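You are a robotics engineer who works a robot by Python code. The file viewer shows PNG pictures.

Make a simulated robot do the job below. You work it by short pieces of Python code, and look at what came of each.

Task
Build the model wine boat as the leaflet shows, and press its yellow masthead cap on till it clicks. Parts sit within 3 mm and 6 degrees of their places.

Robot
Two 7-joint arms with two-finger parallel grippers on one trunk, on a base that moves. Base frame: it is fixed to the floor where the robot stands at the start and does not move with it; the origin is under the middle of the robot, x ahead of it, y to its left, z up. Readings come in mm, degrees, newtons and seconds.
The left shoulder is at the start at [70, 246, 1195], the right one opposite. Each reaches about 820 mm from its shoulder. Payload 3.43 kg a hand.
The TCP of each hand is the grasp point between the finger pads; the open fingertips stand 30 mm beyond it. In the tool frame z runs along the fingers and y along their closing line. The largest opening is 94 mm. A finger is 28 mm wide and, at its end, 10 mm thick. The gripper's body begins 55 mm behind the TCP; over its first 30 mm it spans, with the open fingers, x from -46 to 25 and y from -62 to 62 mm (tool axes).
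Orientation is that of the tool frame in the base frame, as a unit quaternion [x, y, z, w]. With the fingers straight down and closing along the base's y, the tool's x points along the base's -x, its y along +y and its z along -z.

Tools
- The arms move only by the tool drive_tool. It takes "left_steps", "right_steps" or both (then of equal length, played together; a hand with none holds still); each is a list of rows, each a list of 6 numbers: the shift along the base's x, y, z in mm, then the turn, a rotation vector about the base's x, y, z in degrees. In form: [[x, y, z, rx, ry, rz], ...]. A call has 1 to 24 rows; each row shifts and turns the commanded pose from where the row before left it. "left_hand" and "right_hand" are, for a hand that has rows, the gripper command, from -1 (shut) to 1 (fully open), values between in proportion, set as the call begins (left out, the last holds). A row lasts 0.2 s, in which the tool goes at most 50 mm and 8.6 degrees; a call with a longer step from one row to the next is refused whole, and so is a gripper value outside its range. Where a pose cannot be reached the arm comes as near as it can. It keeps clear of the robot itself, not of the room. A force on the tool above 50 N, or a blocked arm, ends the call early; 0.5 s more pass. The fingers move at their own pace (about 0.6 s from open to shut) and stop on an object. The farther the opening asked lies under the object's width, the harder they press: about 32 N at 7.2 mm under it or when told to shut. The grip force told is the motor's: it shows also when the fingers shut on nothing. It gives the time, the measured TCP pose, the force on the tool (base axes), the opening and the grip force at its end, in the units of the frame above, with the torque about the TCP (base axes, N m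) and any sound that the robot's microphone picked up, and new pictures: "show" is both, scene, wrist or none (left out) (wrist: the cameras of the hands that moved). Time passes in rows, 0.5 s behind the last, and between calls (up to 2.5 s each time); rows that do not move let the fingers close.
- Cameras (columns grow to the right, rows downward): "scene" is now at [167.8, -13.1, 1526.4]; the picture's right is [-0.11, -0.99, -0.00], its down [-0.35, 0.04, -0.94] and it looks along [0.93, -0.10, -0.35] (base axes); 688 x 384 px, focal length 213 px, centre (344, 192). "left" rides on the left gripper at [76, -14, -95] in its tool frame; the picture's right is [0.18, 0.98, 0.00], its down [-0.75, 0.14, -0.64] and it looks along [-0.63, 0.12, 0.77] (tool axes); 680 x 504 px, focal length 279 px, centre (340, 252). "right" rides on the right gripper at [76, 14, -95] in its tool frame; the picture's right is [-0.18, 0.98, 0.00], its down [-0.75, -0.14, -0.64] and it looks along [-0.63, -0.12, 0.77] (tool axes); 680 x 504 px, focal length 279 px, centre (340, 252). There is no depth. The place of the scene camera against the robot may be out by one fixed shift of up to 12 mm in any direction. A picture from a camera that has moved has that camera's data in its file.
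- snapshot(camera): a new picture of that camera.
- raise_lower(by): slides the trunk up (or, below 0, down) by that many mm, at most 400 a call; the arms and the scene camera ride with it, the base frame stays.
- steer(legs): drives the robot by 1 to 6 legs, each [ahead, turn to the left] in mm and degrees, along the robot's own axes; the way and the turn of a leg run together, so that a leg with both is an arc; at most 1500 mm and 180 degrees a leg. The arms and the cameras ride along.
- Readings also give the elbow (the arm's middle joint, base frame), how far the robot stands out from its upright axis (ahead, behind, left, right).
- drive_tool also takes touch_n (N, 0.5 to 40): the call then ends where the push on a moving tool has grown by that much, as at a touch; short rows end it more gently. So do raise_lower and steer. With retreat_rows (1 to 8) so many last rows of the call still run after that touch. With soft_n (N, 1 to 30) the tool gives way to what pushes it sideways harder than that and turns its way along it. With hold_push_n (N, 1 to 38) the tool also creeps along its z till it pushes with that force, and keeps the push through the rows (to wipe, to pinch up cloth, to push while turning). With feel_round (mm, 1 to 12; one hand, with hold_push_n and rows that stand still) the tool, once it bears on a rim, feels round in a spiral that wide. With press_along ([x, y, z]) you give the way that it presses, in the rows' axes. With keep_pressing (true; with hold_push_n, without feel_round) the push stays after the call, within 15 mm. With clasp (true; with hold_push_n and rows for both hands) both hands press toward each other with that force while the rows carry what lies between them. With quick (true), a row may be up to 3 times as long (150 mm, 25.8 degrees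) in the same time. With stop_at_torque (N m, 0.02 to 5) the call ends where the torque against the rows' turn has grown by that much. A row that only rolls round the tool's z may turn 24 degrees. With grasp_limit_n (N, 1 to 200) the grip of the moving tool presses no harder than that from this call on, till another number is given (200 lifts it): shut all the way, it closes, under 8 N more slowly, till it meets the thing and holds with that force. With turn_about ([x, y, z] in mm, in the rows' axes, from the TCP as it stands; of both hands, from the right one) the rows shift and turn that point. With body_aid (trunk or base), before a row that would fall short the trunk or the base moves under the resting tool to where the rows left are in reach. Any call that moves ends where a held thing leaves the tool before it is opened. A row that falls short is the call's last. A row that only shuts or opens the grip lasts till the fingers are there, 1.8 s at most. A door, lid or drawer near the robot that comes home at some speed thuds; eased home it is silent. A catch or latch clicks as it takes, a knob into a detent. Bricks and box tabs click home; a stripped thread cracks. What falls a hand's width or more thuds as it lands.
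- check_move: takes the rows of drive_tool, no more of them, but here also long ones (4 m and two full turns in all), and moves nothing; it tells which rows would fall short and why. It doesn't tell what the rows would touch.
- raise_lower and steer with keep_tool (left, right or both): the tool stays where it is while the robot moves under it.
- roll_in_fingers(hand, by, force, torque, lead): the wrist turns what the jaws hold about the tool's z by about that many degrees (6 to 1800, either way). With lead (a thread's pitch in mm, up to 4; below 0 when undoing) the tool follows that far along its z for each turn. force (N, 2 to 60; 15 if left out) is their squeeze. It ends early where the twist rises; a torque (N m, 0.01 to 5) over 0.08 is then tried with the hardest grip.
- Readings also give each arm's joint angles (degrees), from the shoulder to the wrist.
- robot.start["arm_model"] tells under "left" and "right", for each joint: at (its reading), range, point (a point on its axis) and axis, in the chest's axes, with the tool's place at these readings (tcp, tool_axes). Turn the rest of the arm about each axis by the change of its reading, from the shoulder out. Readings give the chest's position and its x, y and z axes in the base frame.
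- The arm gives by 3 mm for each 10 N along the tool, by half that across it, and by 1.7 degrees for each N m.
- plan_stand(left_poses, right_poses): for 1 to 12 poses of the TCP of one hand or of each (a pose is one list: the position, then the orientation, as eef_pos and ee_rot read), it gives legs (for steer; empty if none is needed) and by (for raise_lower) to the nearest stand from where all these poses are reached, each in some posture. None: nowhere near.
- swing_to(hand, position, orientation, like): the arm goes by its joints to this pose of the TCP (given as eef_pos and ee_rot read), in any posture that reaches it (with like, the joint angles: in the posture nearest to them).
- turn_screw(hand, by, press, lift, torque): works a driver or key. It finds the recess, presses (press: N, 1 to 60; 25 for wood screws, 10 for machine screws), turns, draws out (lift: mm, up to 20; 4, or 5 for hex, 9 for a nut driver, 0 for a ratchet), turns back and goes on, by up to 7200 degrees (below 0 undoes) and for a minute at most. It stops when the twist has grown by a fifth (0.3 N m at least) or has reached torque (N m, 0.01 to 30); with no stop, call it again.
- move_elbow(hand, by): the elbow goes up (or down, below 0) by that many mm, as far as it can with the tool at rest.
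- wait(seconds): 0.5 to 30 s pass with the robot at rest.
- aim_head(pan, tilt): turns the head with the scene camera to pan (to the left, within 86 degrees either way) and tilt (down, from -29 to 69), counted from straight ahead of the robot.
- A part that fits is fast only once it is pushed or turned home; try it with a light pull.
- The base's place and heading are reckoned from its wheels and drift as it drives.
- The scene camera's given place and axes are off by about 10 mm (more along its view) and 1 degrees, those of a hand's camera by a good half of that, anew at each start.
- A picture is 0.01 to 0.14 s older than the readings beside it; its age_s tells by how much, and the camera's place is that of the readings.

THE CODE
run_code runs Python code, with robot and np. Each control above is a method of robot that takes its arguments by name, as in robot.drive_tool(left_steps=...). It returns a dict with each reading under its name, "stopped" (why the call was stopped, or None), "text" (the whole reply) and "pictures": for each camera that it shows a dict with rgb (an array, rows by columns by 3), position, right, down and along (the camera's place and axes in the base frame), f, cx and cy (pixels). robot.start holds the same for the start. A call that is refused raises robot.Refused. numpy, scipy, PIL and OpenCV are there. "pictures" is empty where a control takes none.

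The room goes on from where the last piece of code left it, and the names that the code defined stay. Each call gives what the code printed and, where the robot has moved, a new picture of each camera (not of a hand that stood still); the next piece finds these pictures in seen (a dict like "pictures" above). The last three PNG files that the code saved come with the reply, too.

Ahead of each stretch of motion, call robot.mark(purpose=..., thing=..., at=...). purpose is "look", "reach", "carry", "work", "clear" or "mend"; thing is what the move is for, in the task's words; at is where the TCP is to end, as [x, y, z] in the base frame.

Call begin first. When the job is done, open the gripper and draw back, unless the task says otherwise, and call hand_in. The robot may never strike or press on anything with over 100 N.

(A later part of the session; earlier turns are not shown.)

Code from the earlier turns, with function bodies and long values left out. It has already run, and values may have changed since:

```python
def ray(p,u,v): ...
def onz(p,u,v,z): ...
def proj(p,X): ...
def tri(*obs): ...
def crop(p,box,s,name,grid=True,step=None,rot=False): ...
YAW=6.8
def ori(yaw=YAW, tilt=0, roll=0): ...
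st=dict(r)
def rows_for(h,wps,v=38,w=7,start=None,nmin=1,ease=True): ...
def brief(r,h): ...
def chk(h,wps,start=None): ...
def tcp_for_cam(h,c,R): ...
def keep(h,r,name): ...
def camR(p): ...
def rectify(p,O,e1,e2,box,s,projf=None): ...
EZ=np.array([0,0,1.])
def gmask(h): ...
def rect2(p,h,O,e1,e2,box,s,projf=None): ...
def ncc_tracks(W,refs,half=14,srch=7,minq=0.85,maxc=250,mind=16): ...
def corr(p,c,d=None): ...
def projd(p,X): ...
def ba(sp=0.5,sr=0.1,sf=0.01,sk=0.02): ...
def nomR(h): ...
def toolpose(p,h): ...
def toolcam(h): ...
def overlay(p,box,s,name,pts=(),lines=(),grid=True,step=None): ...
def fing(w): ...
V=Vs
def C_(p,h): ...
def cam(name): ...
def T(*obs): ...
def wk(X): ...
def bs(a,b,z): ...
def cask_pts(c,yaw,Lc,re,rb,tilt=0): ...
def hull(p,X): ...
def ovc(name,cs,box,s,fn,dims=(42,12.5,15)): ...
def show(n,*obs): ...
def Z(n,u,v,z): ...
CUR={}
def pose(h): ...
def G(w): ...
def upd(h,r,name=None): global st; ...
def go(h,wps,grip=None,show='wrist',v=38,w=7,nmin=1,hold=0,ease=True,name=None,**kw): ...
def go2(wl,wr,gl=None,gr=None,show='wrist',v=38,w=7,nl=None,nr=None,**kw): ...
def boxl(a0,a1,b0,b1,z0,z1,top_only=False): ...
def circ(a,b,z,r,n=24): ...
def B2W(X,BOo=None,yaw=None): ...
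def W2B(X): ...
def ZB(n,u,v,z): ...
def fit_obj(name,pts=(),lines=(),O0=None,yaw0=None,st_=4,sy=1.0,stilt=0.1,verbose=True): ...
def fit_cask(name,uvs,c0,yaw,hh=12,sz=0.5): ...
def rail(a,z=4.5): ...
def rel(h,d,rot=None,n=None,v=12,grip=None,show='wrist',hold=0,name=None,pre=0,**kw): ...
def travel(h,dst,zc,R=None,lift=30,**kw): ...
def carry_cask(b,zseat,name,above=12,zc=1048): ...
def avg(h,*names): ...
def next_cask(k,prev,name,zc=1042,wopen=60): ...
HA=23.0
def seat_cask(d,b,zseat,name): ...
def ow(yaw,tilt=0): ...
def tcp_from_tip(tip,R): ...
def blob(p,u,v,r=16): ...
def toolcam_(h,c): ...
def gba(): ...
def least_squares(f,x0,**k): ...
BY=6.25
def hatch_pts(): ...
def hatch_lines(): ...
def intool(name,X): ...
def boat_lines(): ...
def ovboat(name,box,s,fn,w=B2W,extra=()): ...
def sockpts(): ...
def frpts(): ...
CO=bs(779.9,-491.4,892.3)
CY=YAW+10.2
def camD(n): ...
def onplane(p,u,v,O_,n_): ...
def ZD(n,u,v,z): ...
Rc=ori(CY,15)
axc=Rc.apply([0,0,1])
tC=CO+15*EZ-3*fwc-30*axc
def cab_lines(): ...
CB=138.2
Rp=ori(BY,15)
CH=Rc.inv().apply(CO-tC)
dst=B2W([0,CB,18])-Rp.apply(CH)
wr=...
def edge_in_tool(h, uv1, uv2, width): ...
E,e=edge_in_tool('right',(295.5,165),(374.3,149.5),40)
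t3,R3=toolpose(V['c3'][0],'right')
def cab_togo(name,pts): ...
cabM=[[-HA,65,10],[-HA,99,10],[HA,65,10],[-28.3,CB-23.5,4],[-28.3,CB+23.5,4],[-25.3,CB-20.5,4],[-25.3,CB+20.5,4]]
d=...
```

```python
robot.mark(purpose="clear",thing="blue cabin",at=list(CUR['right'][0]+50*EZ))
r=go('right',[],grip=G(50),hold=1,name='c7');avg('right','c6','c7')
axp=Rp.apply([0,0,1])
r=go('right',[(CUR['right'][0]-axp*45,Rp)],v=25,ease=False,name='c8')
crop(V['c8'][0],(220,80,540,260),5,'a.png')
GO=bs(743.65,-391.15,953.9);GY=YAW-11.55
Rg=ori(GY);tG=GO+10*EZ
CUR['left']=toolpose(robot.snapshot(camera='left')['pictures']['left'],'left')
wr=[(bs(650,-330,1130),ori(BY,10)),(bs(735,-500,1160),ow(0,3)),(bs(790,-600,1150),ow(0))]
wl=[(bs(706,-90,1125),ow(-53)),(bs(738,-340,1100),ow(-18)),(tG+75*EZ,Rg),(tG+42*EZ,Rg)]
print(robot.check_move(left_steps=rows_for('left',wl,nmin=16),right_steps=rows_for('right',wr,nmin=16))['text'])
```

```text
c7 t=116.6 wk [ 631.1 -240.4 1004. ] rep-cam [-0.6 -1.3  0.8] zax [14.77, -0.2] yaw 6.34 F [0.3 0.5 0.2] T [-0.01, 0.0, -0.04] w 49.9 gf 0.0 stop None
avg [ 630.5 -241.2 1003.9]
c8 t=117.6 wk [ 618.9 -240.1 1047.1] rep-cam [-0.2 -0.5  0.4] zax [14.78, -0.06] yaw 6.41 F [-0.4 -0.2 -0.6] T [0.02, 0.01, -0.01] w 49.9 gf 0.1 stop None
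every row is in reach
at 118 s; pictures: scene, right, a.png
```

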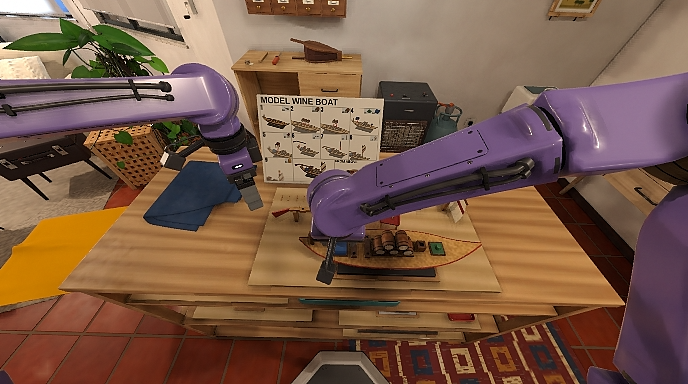

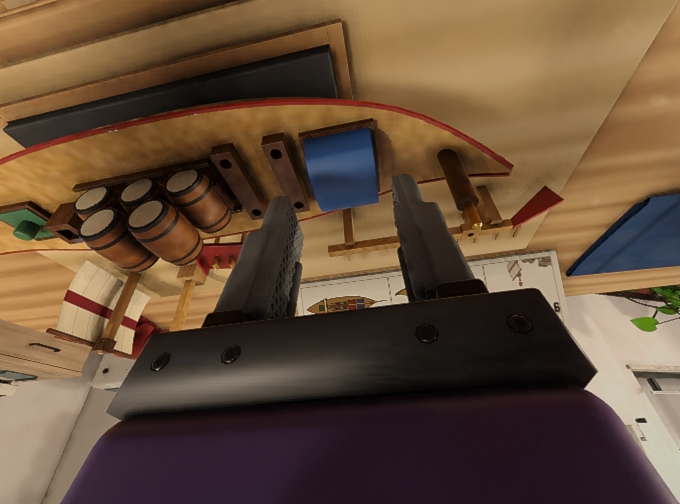

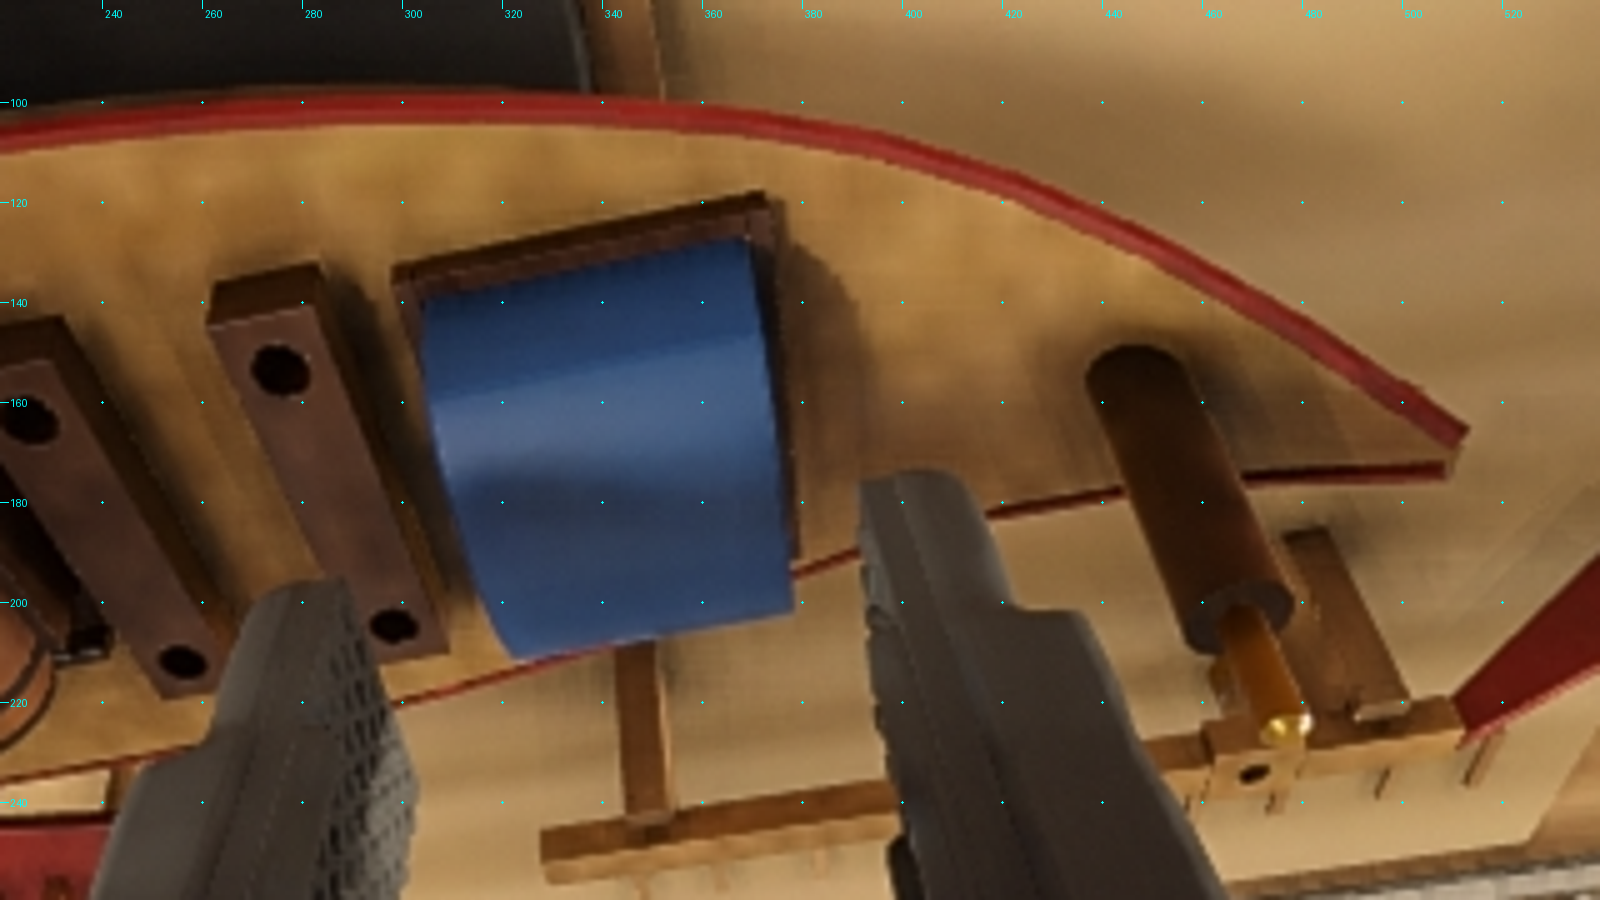

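```python
a=[[0]*6]*3+rows_for('left',wl,v=40);b=rows_for('right',wr,v=40);b=b+[[0]*6]*(len(a)-len(b))
pa=CUR['left'][0]+np.cumsum(np.array(a)[:,:3],0);pb=CUR['right'][0]+np.cumsum(np.array(b)[:,:3],0);print(len(a),np.linalg.norm(pa-pb,axis=1).min())
robot.mark(purpose="reach",thing="red bridge",at=list(tG))
r=robot.drive_tool(left_steps=a,right_steps=b,left_hand=G(78),right_hand=G(40),show='both');upd('left',r,'g1');upd('right',r,'R3')
GW,GL=21.75,27.85
def br_lines():
    L=boxl(-GW,GW,GL-3,GL,-14,0,True)+boxl(-GW,GW,-GL,-GL+3,-14,0,True)+boxl(-GW,GW,-GL,GL,-14,-14,True)
    return L+[circ(sa*17,sb*23,-61.7,3) for sa in (-1,1) for sb in (-1,1)]
overlay(cam('g1'),(230,100,460,290),7,'a.png',lines=[projd(cam('g1'),B2W(l,GO,GY)) for l in br_lines()])
crop(V['R3'][0],(280,50,540,290),6,'b.png')
```

```text
15 232.33647308490944
g1 t=122.7 wk [ 743.9 -389.9 1006.1] rep-cam [ 0.5 -0.9  1. ] zax [0.04, 0.09] yaw -4.99 F [ 0.4 -0.2  0.1] T [0.03, -0.01, -0.04] w 78.2 gf 0.0 stop None
R3 t=122.7 wk [ 790.9 -601.6 1149. ] rep-cam [-1.4 -1.3  0.5] zax [0.35, 0.22] yaw 6.75 F [-0.6 -0.8  0.5] T [-0.01, -0.01, -0.02] w 40.5 gf 0.0 stop None
at 123 s; pictures: scene, right, left, a.png, b.png
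```

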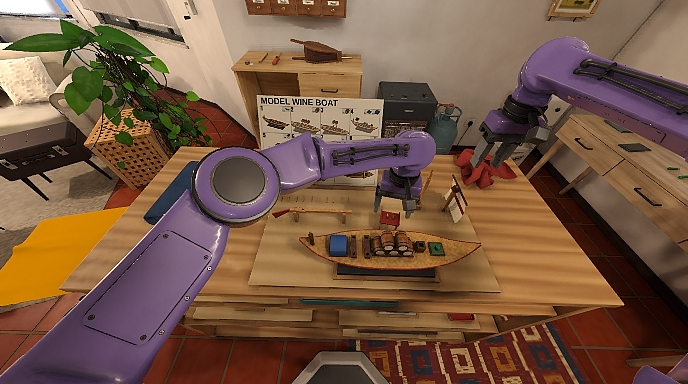

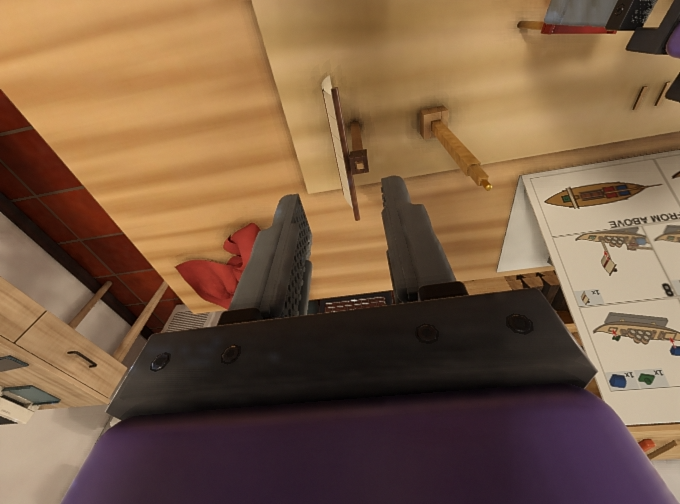

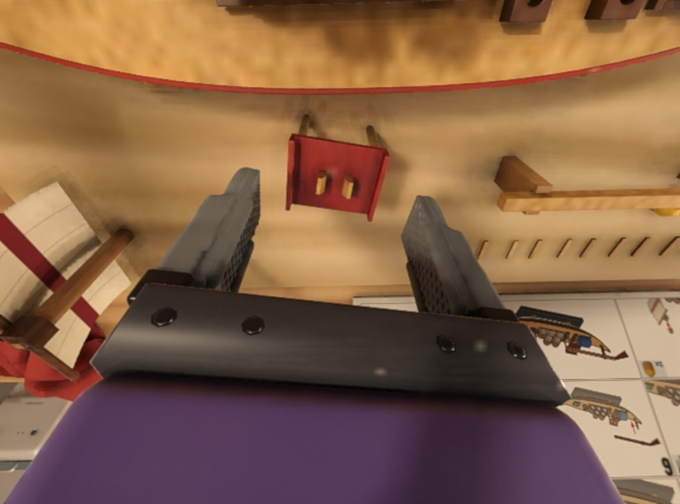

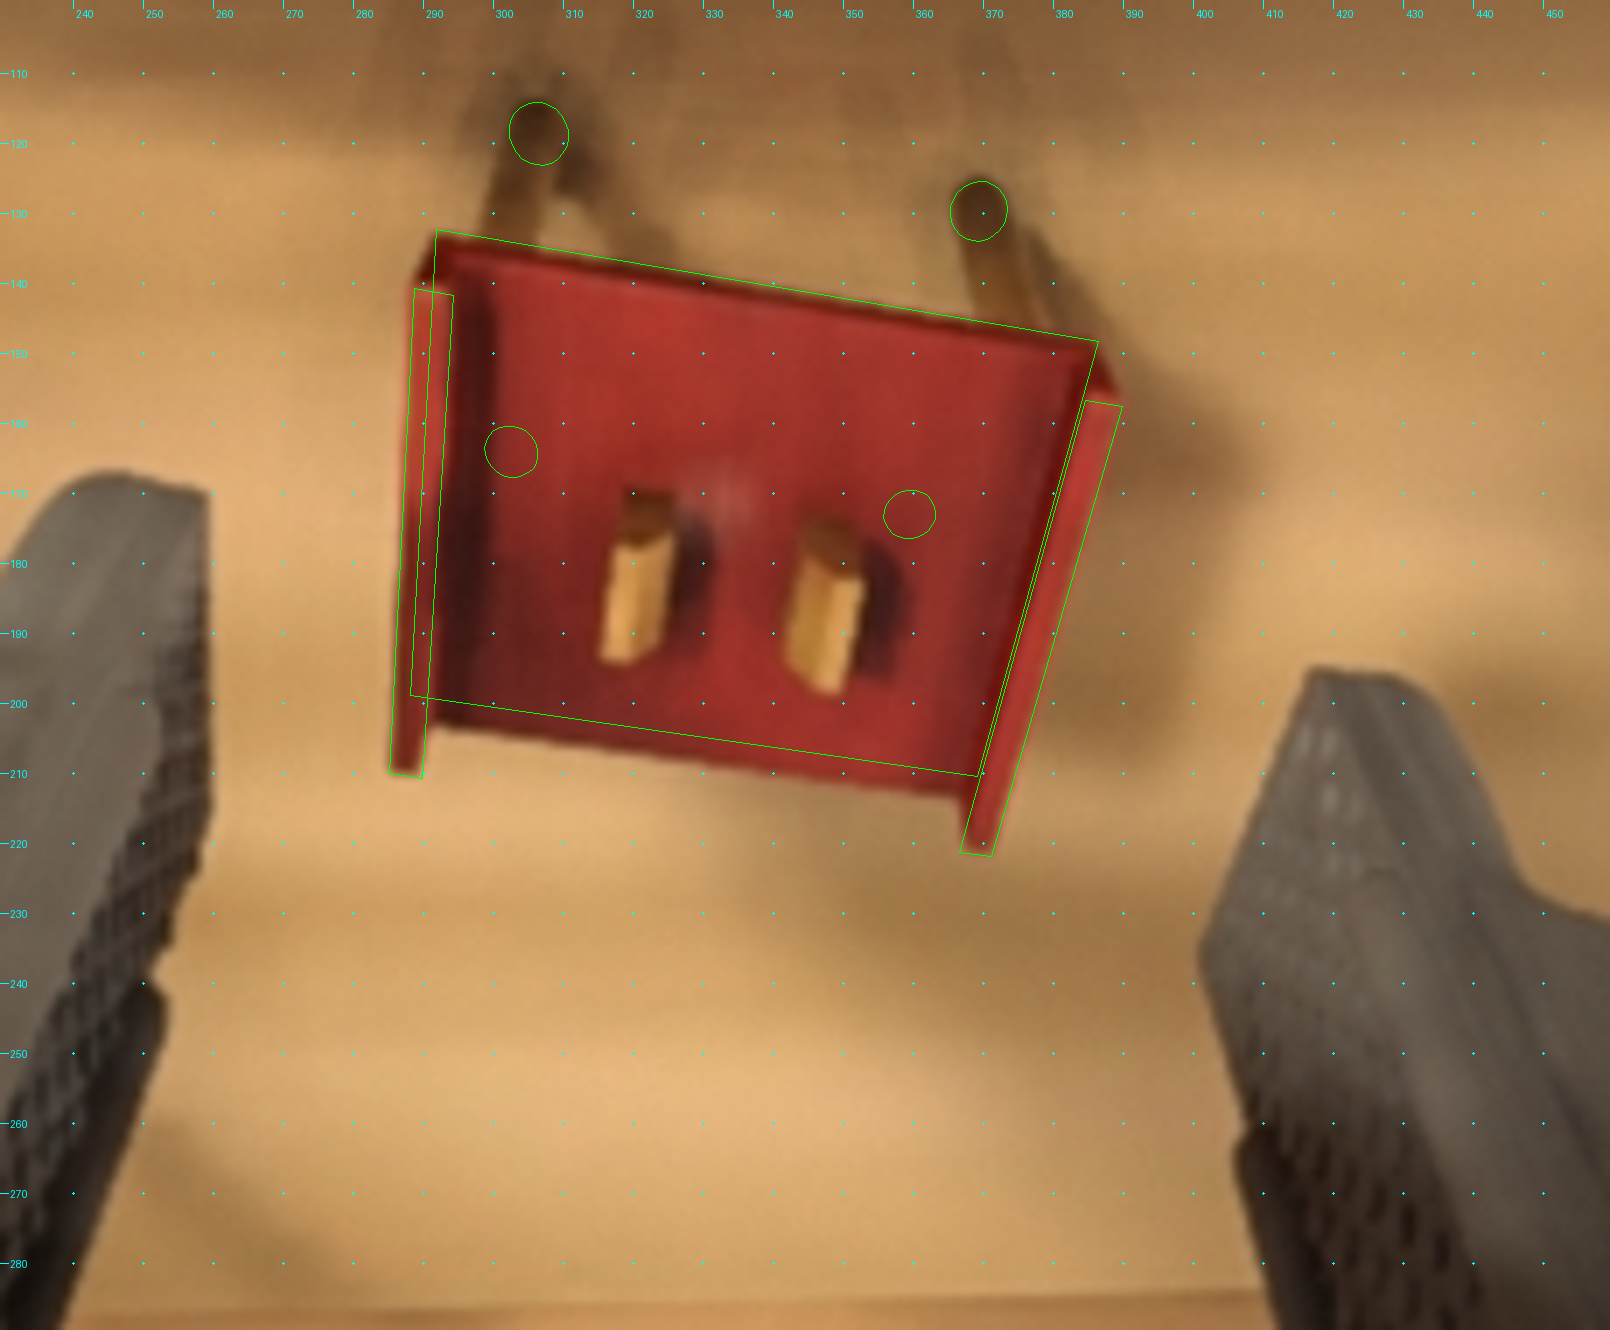

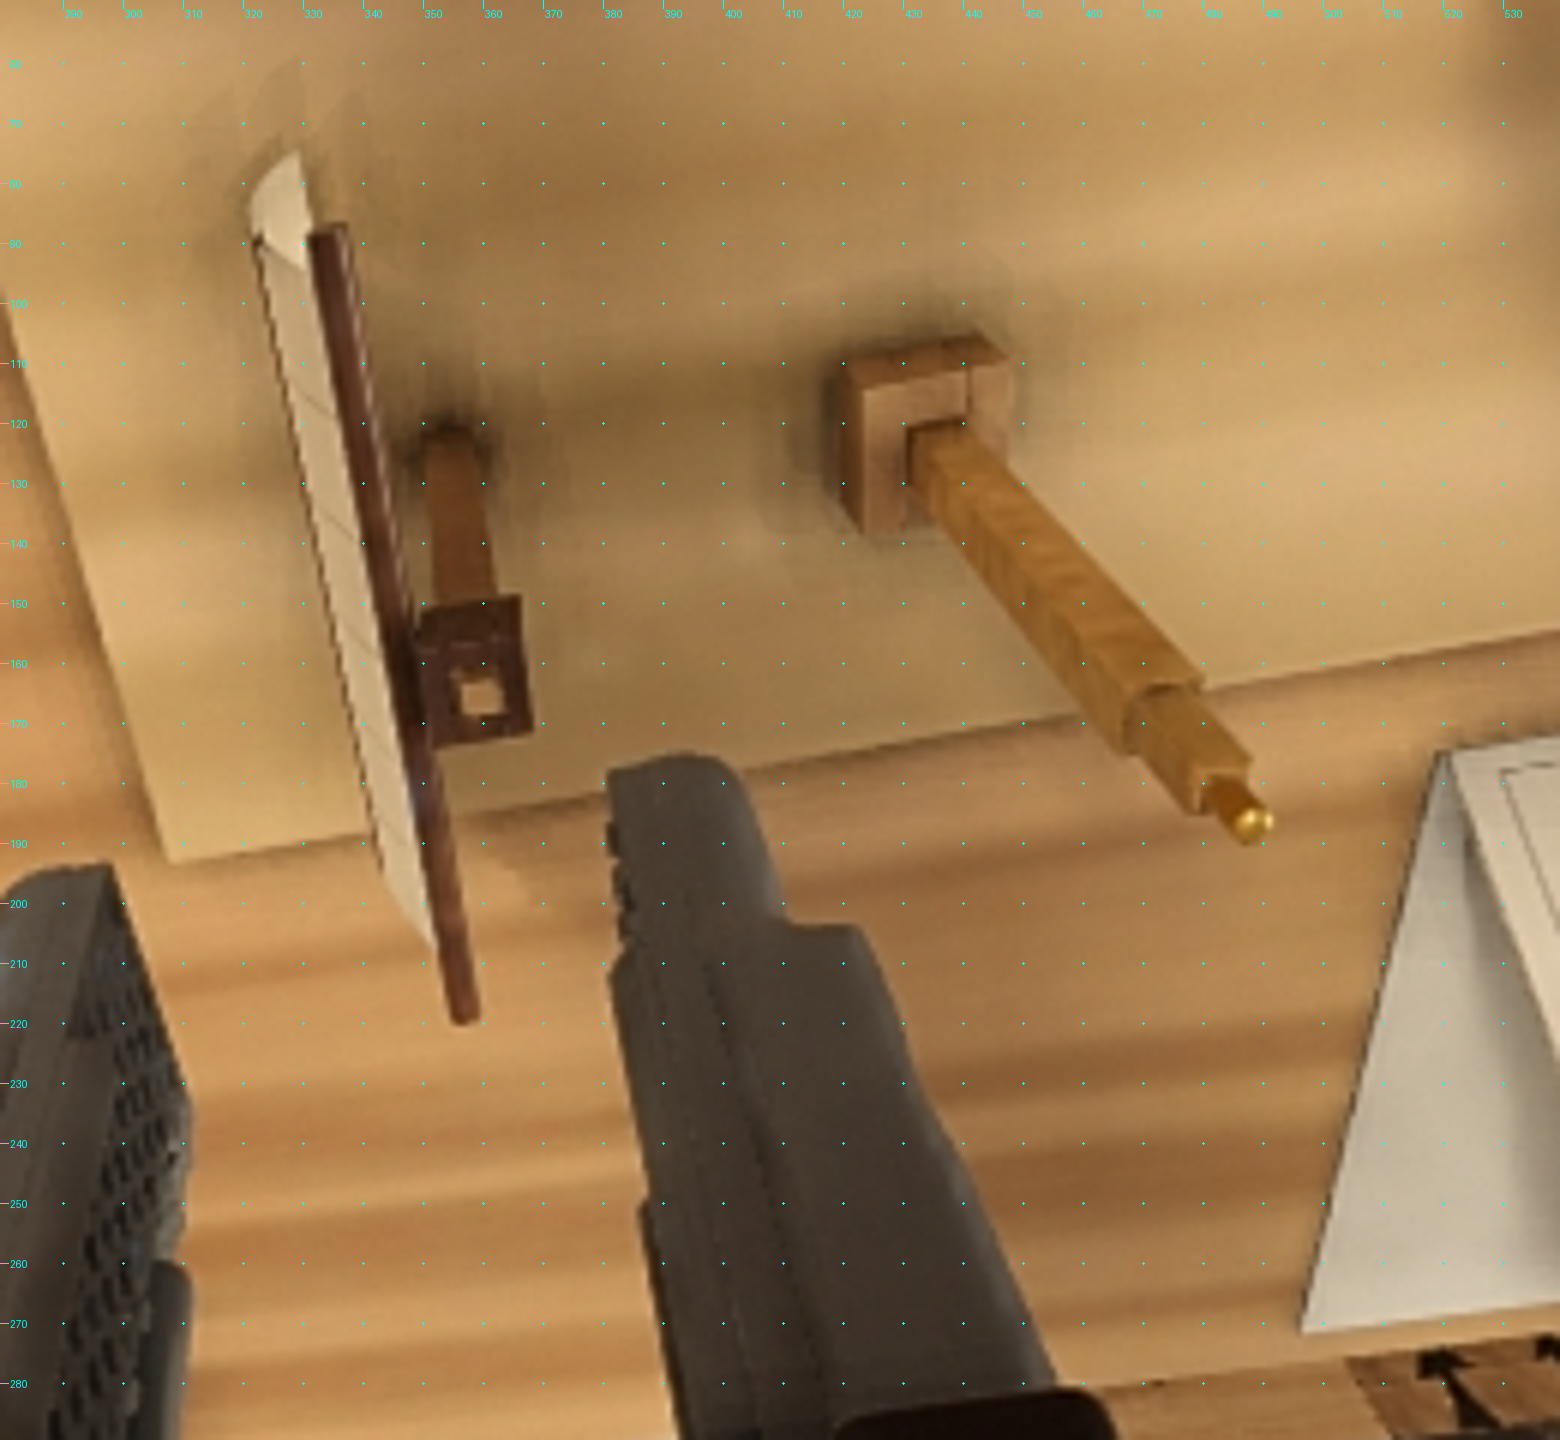

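```python
r=go('left',[(tG+bs(0,-0.3,0),Rg)],v=16,hold=1,name='g2')
overlay(cam('g2'),(230,110,460,300),6,'a.png',lines=[projd(cam('g2'),B2W(l,GO,GY)) for l in br_lines()])
```

```text
g2 t=124.0 wk [ 744.1 -391.3  963.9] rep-cam [ 0.1 -1.5 -0. ] zax [0.11, 0.02] yaw -4.45 F [-0.2  0.  -0.6] T [-0.01, 0.01, 0.02] w 78.2 gf 0.1 stop None
at 124 s; pictures: scene, left, a.png
```

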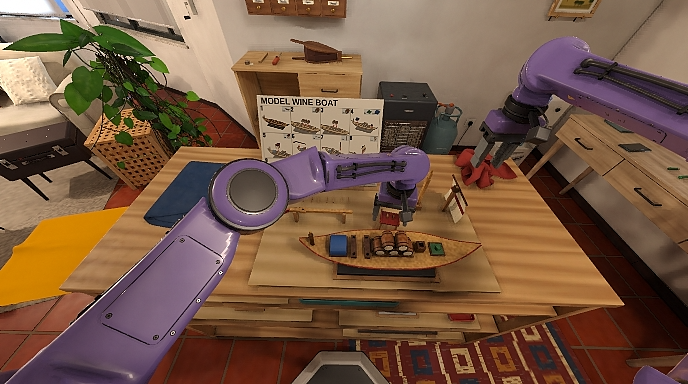

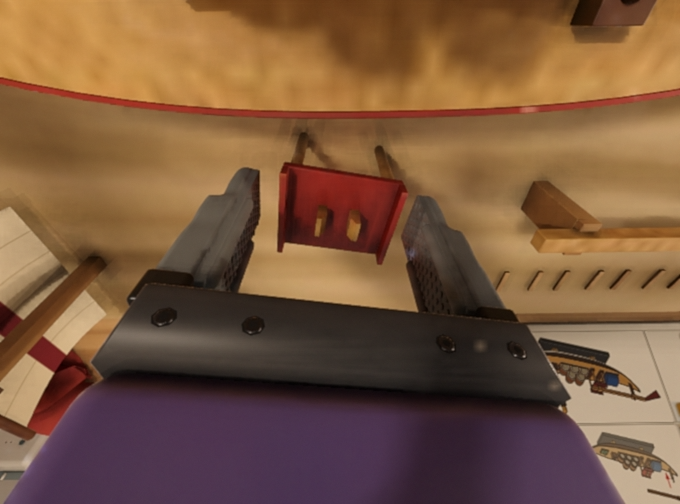

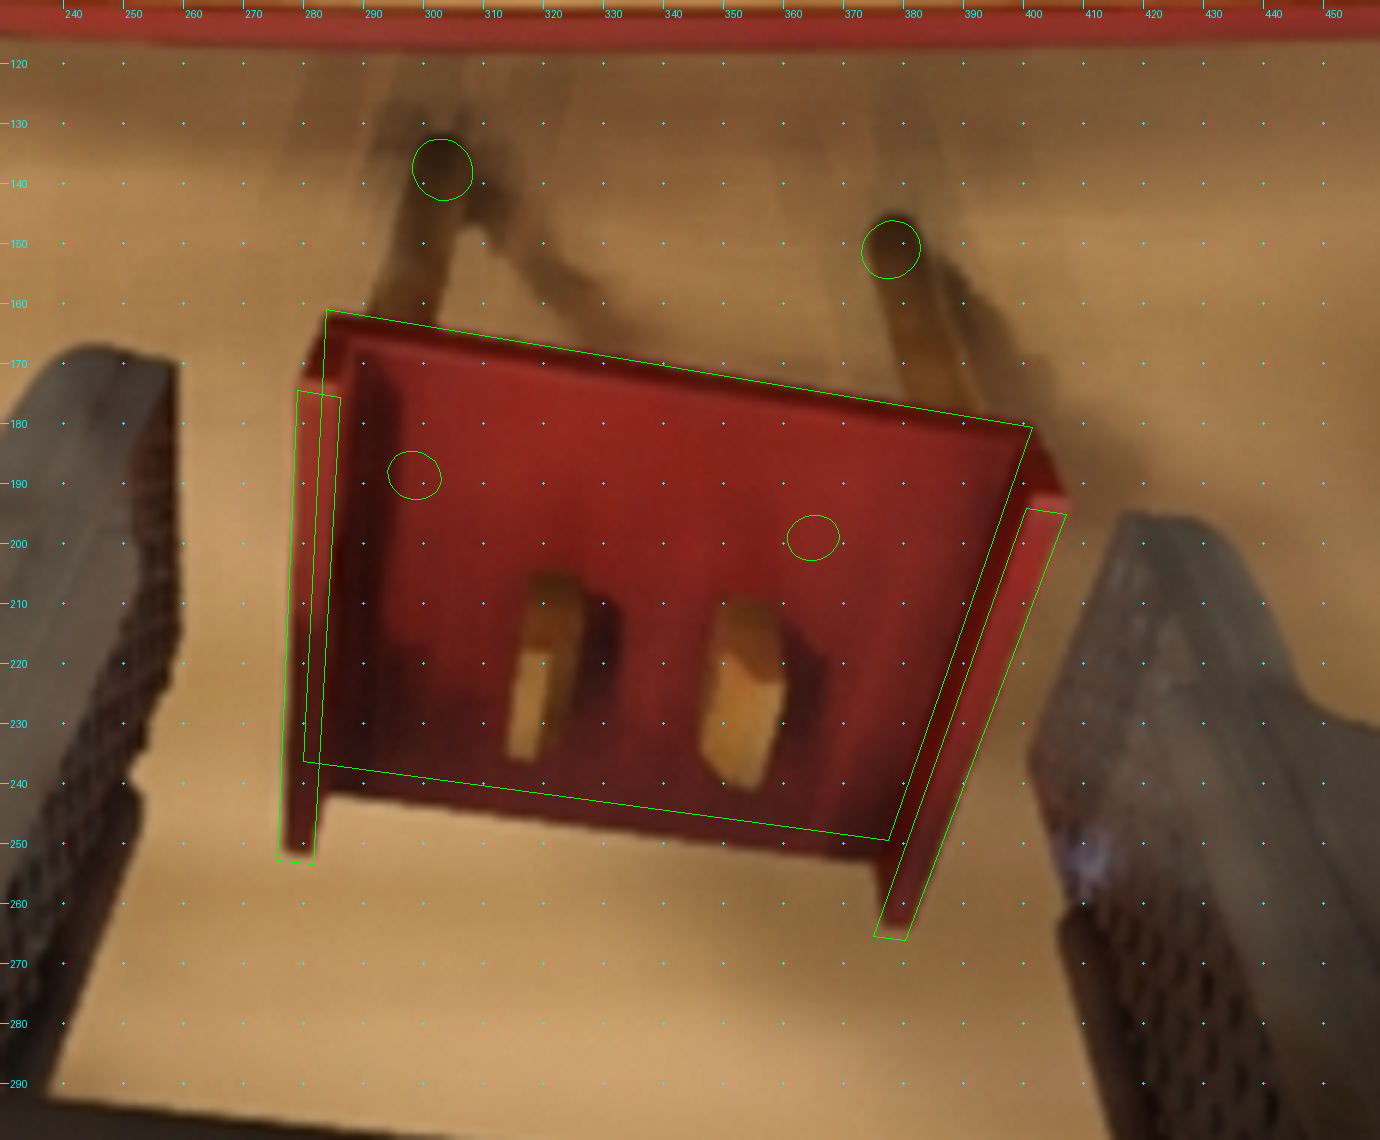

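```python
r=go('left',[],grip=-1,hold=1,grasp_limit_n=14,name='g3');avg('left','g2','g3')
RK=ori(BY-90)
GH=np.array([0.3,0,10.3])  # rail-top centre in the tool
dst=B2W([0,82,10+9+61.7])-RK.apply(GH)
s=wk(CUR['left'][0])
wl=[(bs(s[0],s[1],s[2]+55),Rg),(bs(722,-350,1080),ow(-38)),(bs(655,-300,1092),ow(-84)),(dst+18*EZ,RK),(dst,RK)]
chk('left',wl)
if 53<st['left_gripper_width']<58 and st['left_finger_force']>5:
    robot.mark(purpose="carry",thing="red bridge",at=list(dst-19*EZ))
    r=go('left',wl,v=32,hold=1,name='g4')
    t,Rr=CUR['left']
    ovboat('g4',(260,70,440,290),8,'a.png',extra=[projd(cam('g4'),B2W(l,t+Rr.apply(GH),BY-90)) for l in br_lines()])
    crop(V['g4'][0],(270,90,430,200),10,'b.png')
```

```text
g3 t=125.6 wk [ 743.4 -392.1  964.5] rep-cam [ 0.8 -0.7 -0.9] zax [0.14, -0.3] yaw -4.7 F [-0.6 -0.6  1.4] T [-0.01, -0.01, 0.02] w 55.9 gf 13.0 stop None
avg [ 744.  -391.6  964. ]
every row is in reach
g4 t=129.3 wk [ 639.3 -297.6 1049.9] rep-cam [0.4 0.3 1.5] zax [0.33, 0.13] yaw -83.65 F [ 0.2  0.1 -0.2] T [0.02, 0.04, 0.0] w 55.4 gf 13.0 stop None
at 129 s; pictures: scene, left, a.png, b.png
```

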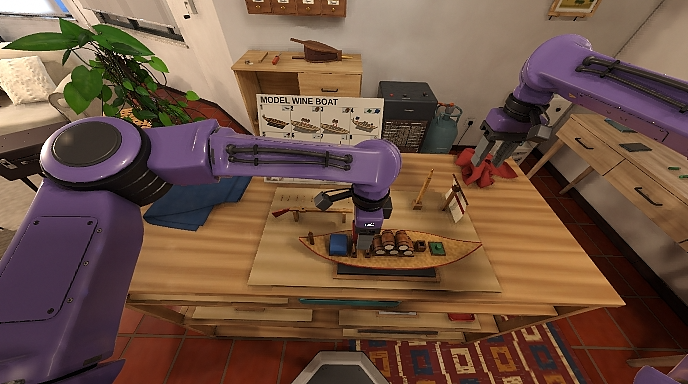

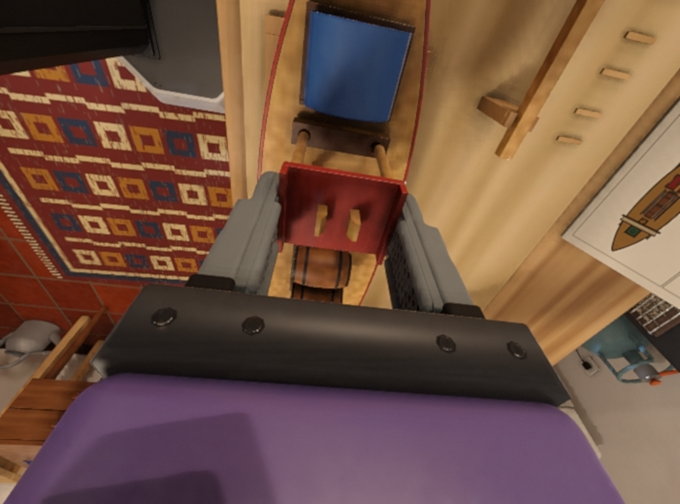

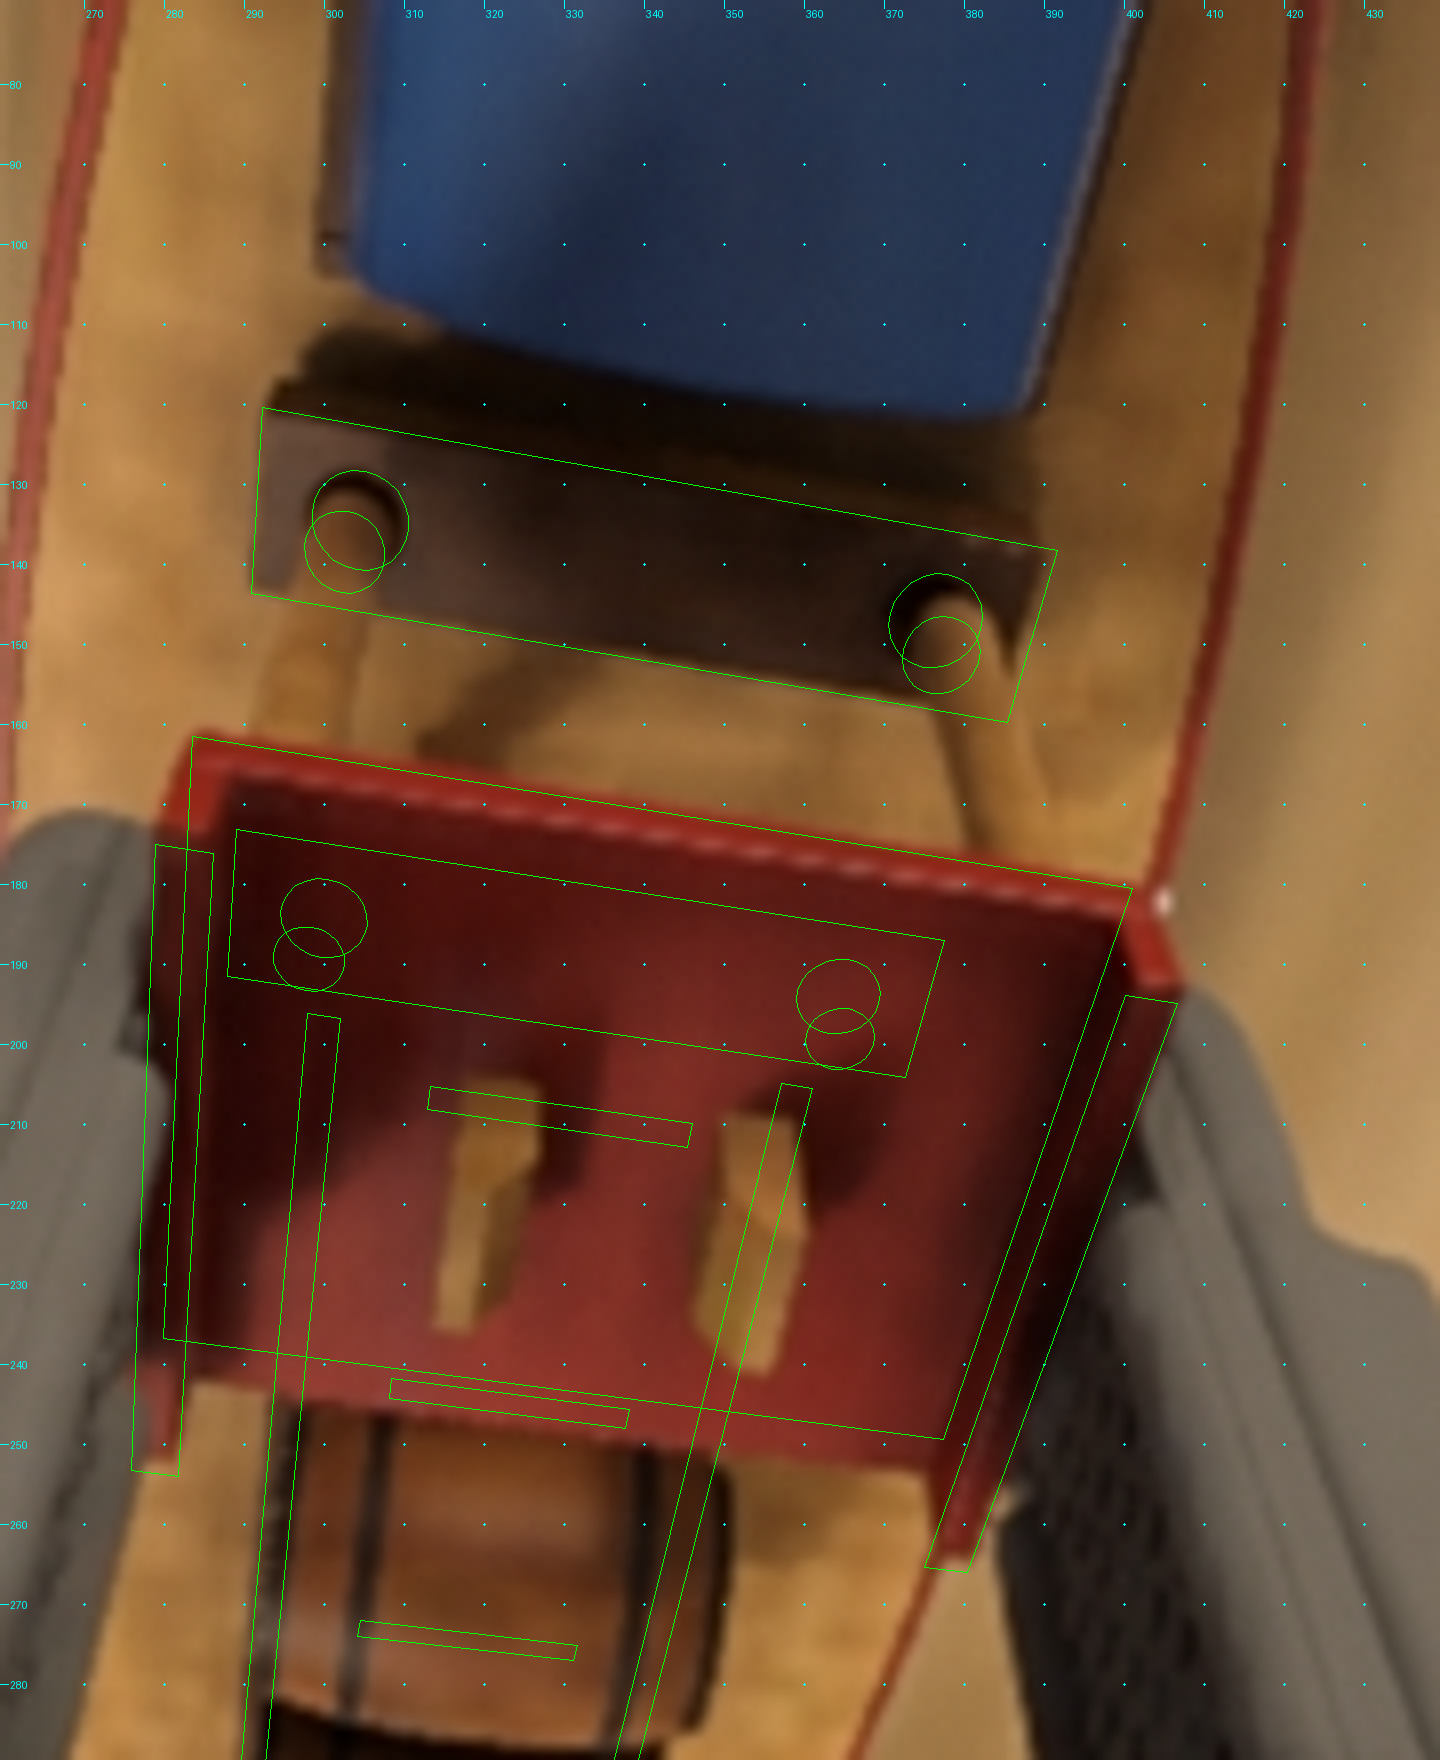

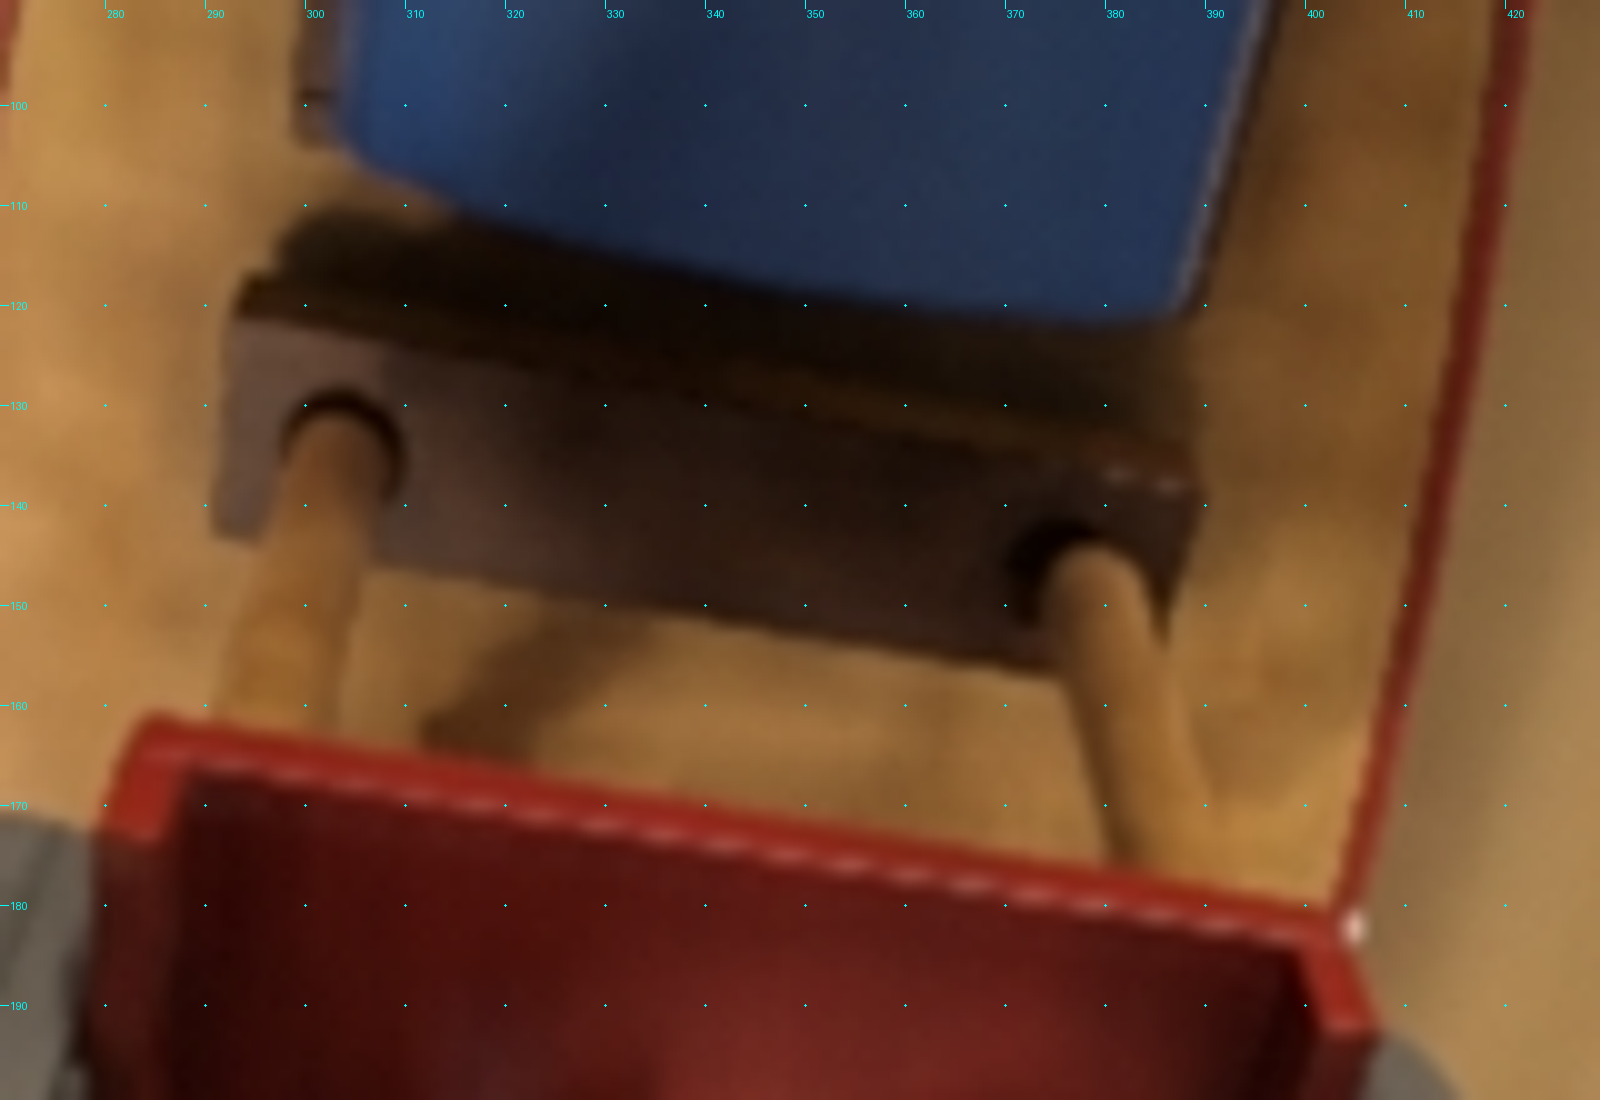

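```python
p=cam('g4');t,Rr=CUR['left']
w,xf=fit_obj('g4',pts=[([-HA,99,10],(303.6,134.6)),([HA,99,10],(376,147.3)),([-31,106,10],(292,121)),([-31,92,10],(290.7,143.3)),([31,106,10],(390.3,138.5))],st_=1.2,sy=0.3)
zf=t[2]-71.8
f1,f2=onz(p,302.7,136.0,zf),onz(p,378.3,148.7,zf)
print(wk(w([-HA,99,10])-f1),wk(w([HA,99,10])-f2),np.linalg.norm(f1-f2))
d=wk(w([0,99,10])-(f1+f2)/2);print(d)
r=rel('left',[[d[0],d[1],-3.5],[0,0,d[2]+3.5-12.5]],v=2.2,touch_n=3.5,name='g5')
crop(V['g5'][0],(270,90,430,200),10,'b.png')
```

```text
fit [-0.37, -0.32, -0.58, -0.01, -0.0, -0.0] res px [0.4, 0.1, -0.3, -0.0, -0.2, -0.4, -0.3, 0.5, 0.5, -0.1]
[ 0.2 -2.  -8.7] [-0.1 -2.3 -8.7] 46.29141546892319
[ 0.1 -2.2 -8.7]
g5 t=132.1 wk [ 639.5 -299.7 1034. ] rep-cam [ 0.8 -0.4 -1.9] zax [0.62, 0.21] yaw -83.62 F [1.7 0.4 0.8] T [0.02, -0.01, -0.02] w 55.4 gf 12.5 stop stopped in row 11 (left hand): the force on the tool changed by as much as was asked; the commanded pose now lies on the row's line, as far along as the tool got
    stopped in row 11 (left hand): the force on the tool changed by as much as was asked; the commanded pose now lies on the row's line, as far along as the tool got
at 132 s; pictures: scene, left, b.png
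```

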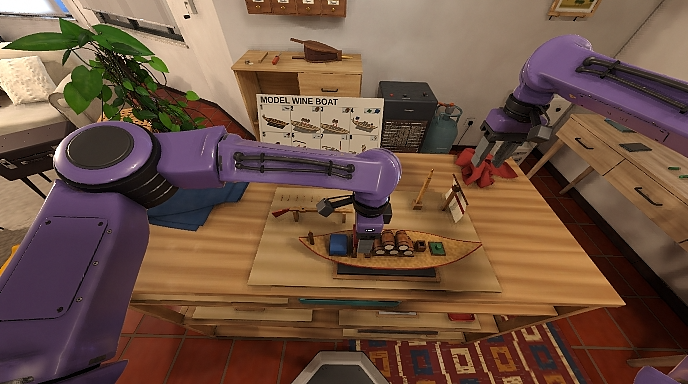

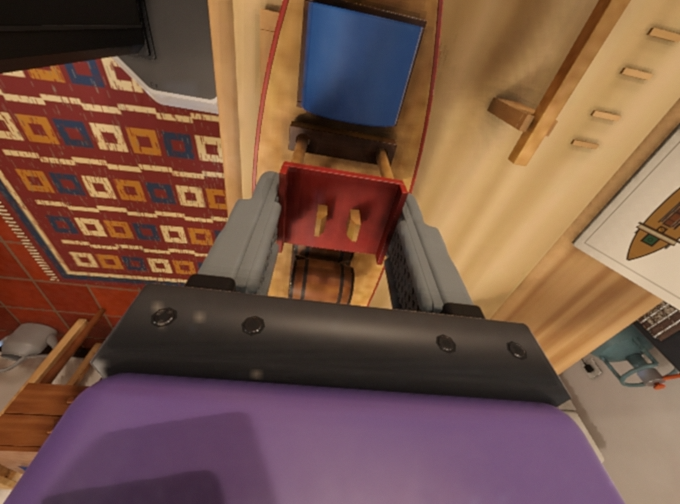

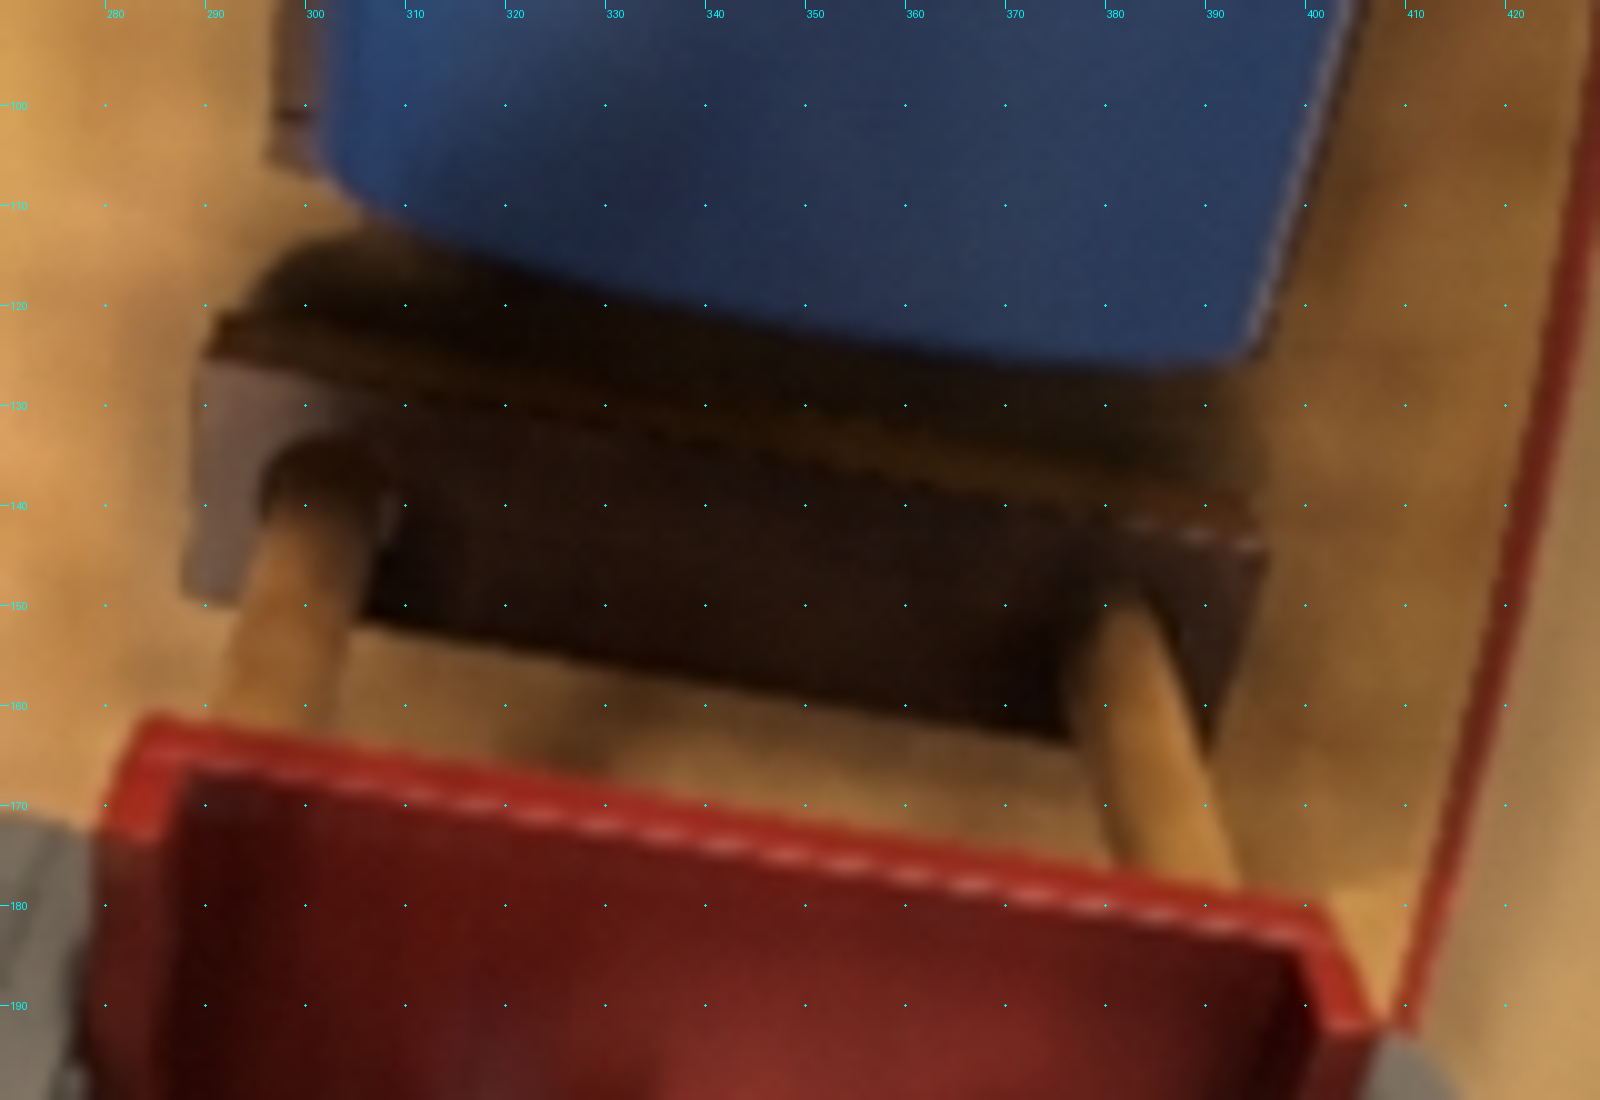

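```python
w,xf=fit_obj('g5',pts=[([-31,106,10],(289.5,125.3)),([-31,92,10],(287.7,149.3)),([31,106,10],(396.5,144.3)),([31,92,10],(390.3,167))],st_=1.5,sy=0.3)
print('beam top in tool',intool('g5',w([0,99,10])))
r=rel('left',[0,0,-3],v=0.75,touch_n=6,name='g6')
crop(V['g6'][0],(270,90,430,200),10,'b.png')
```

```text
fit [0.37, -0.16, -0.18, -0.1, -0.0, -0.0] res px [-0.2, -0.3, 0.2, 0.6, 0.3, -0.1, -0.4, -0.0]
beam top in tool [18.9  0.3 64.2]
g6 t=133.7 wk [ 639.2 -299.8 1033.7] rep-cam [ 0.8 -0.4 -1.8] zax [0.65, 0.22] yaw -83.63 F [ 1.3 -0.3  0.9] T [0.03, -0.08, -0.02] w 55.4 gf 12.8 stop stopped in row 4 (left hand): the force on the tool changed by as much as was asked; the commanded pose now lies on the row's line, as far along as the tool got
    stopped in row 4 (left hand): the force on the tool changed by as much as was asked; the commanded pose now lies on the row's line, as far along as the tool got
at 134 s; pictures: scene, b.png
```

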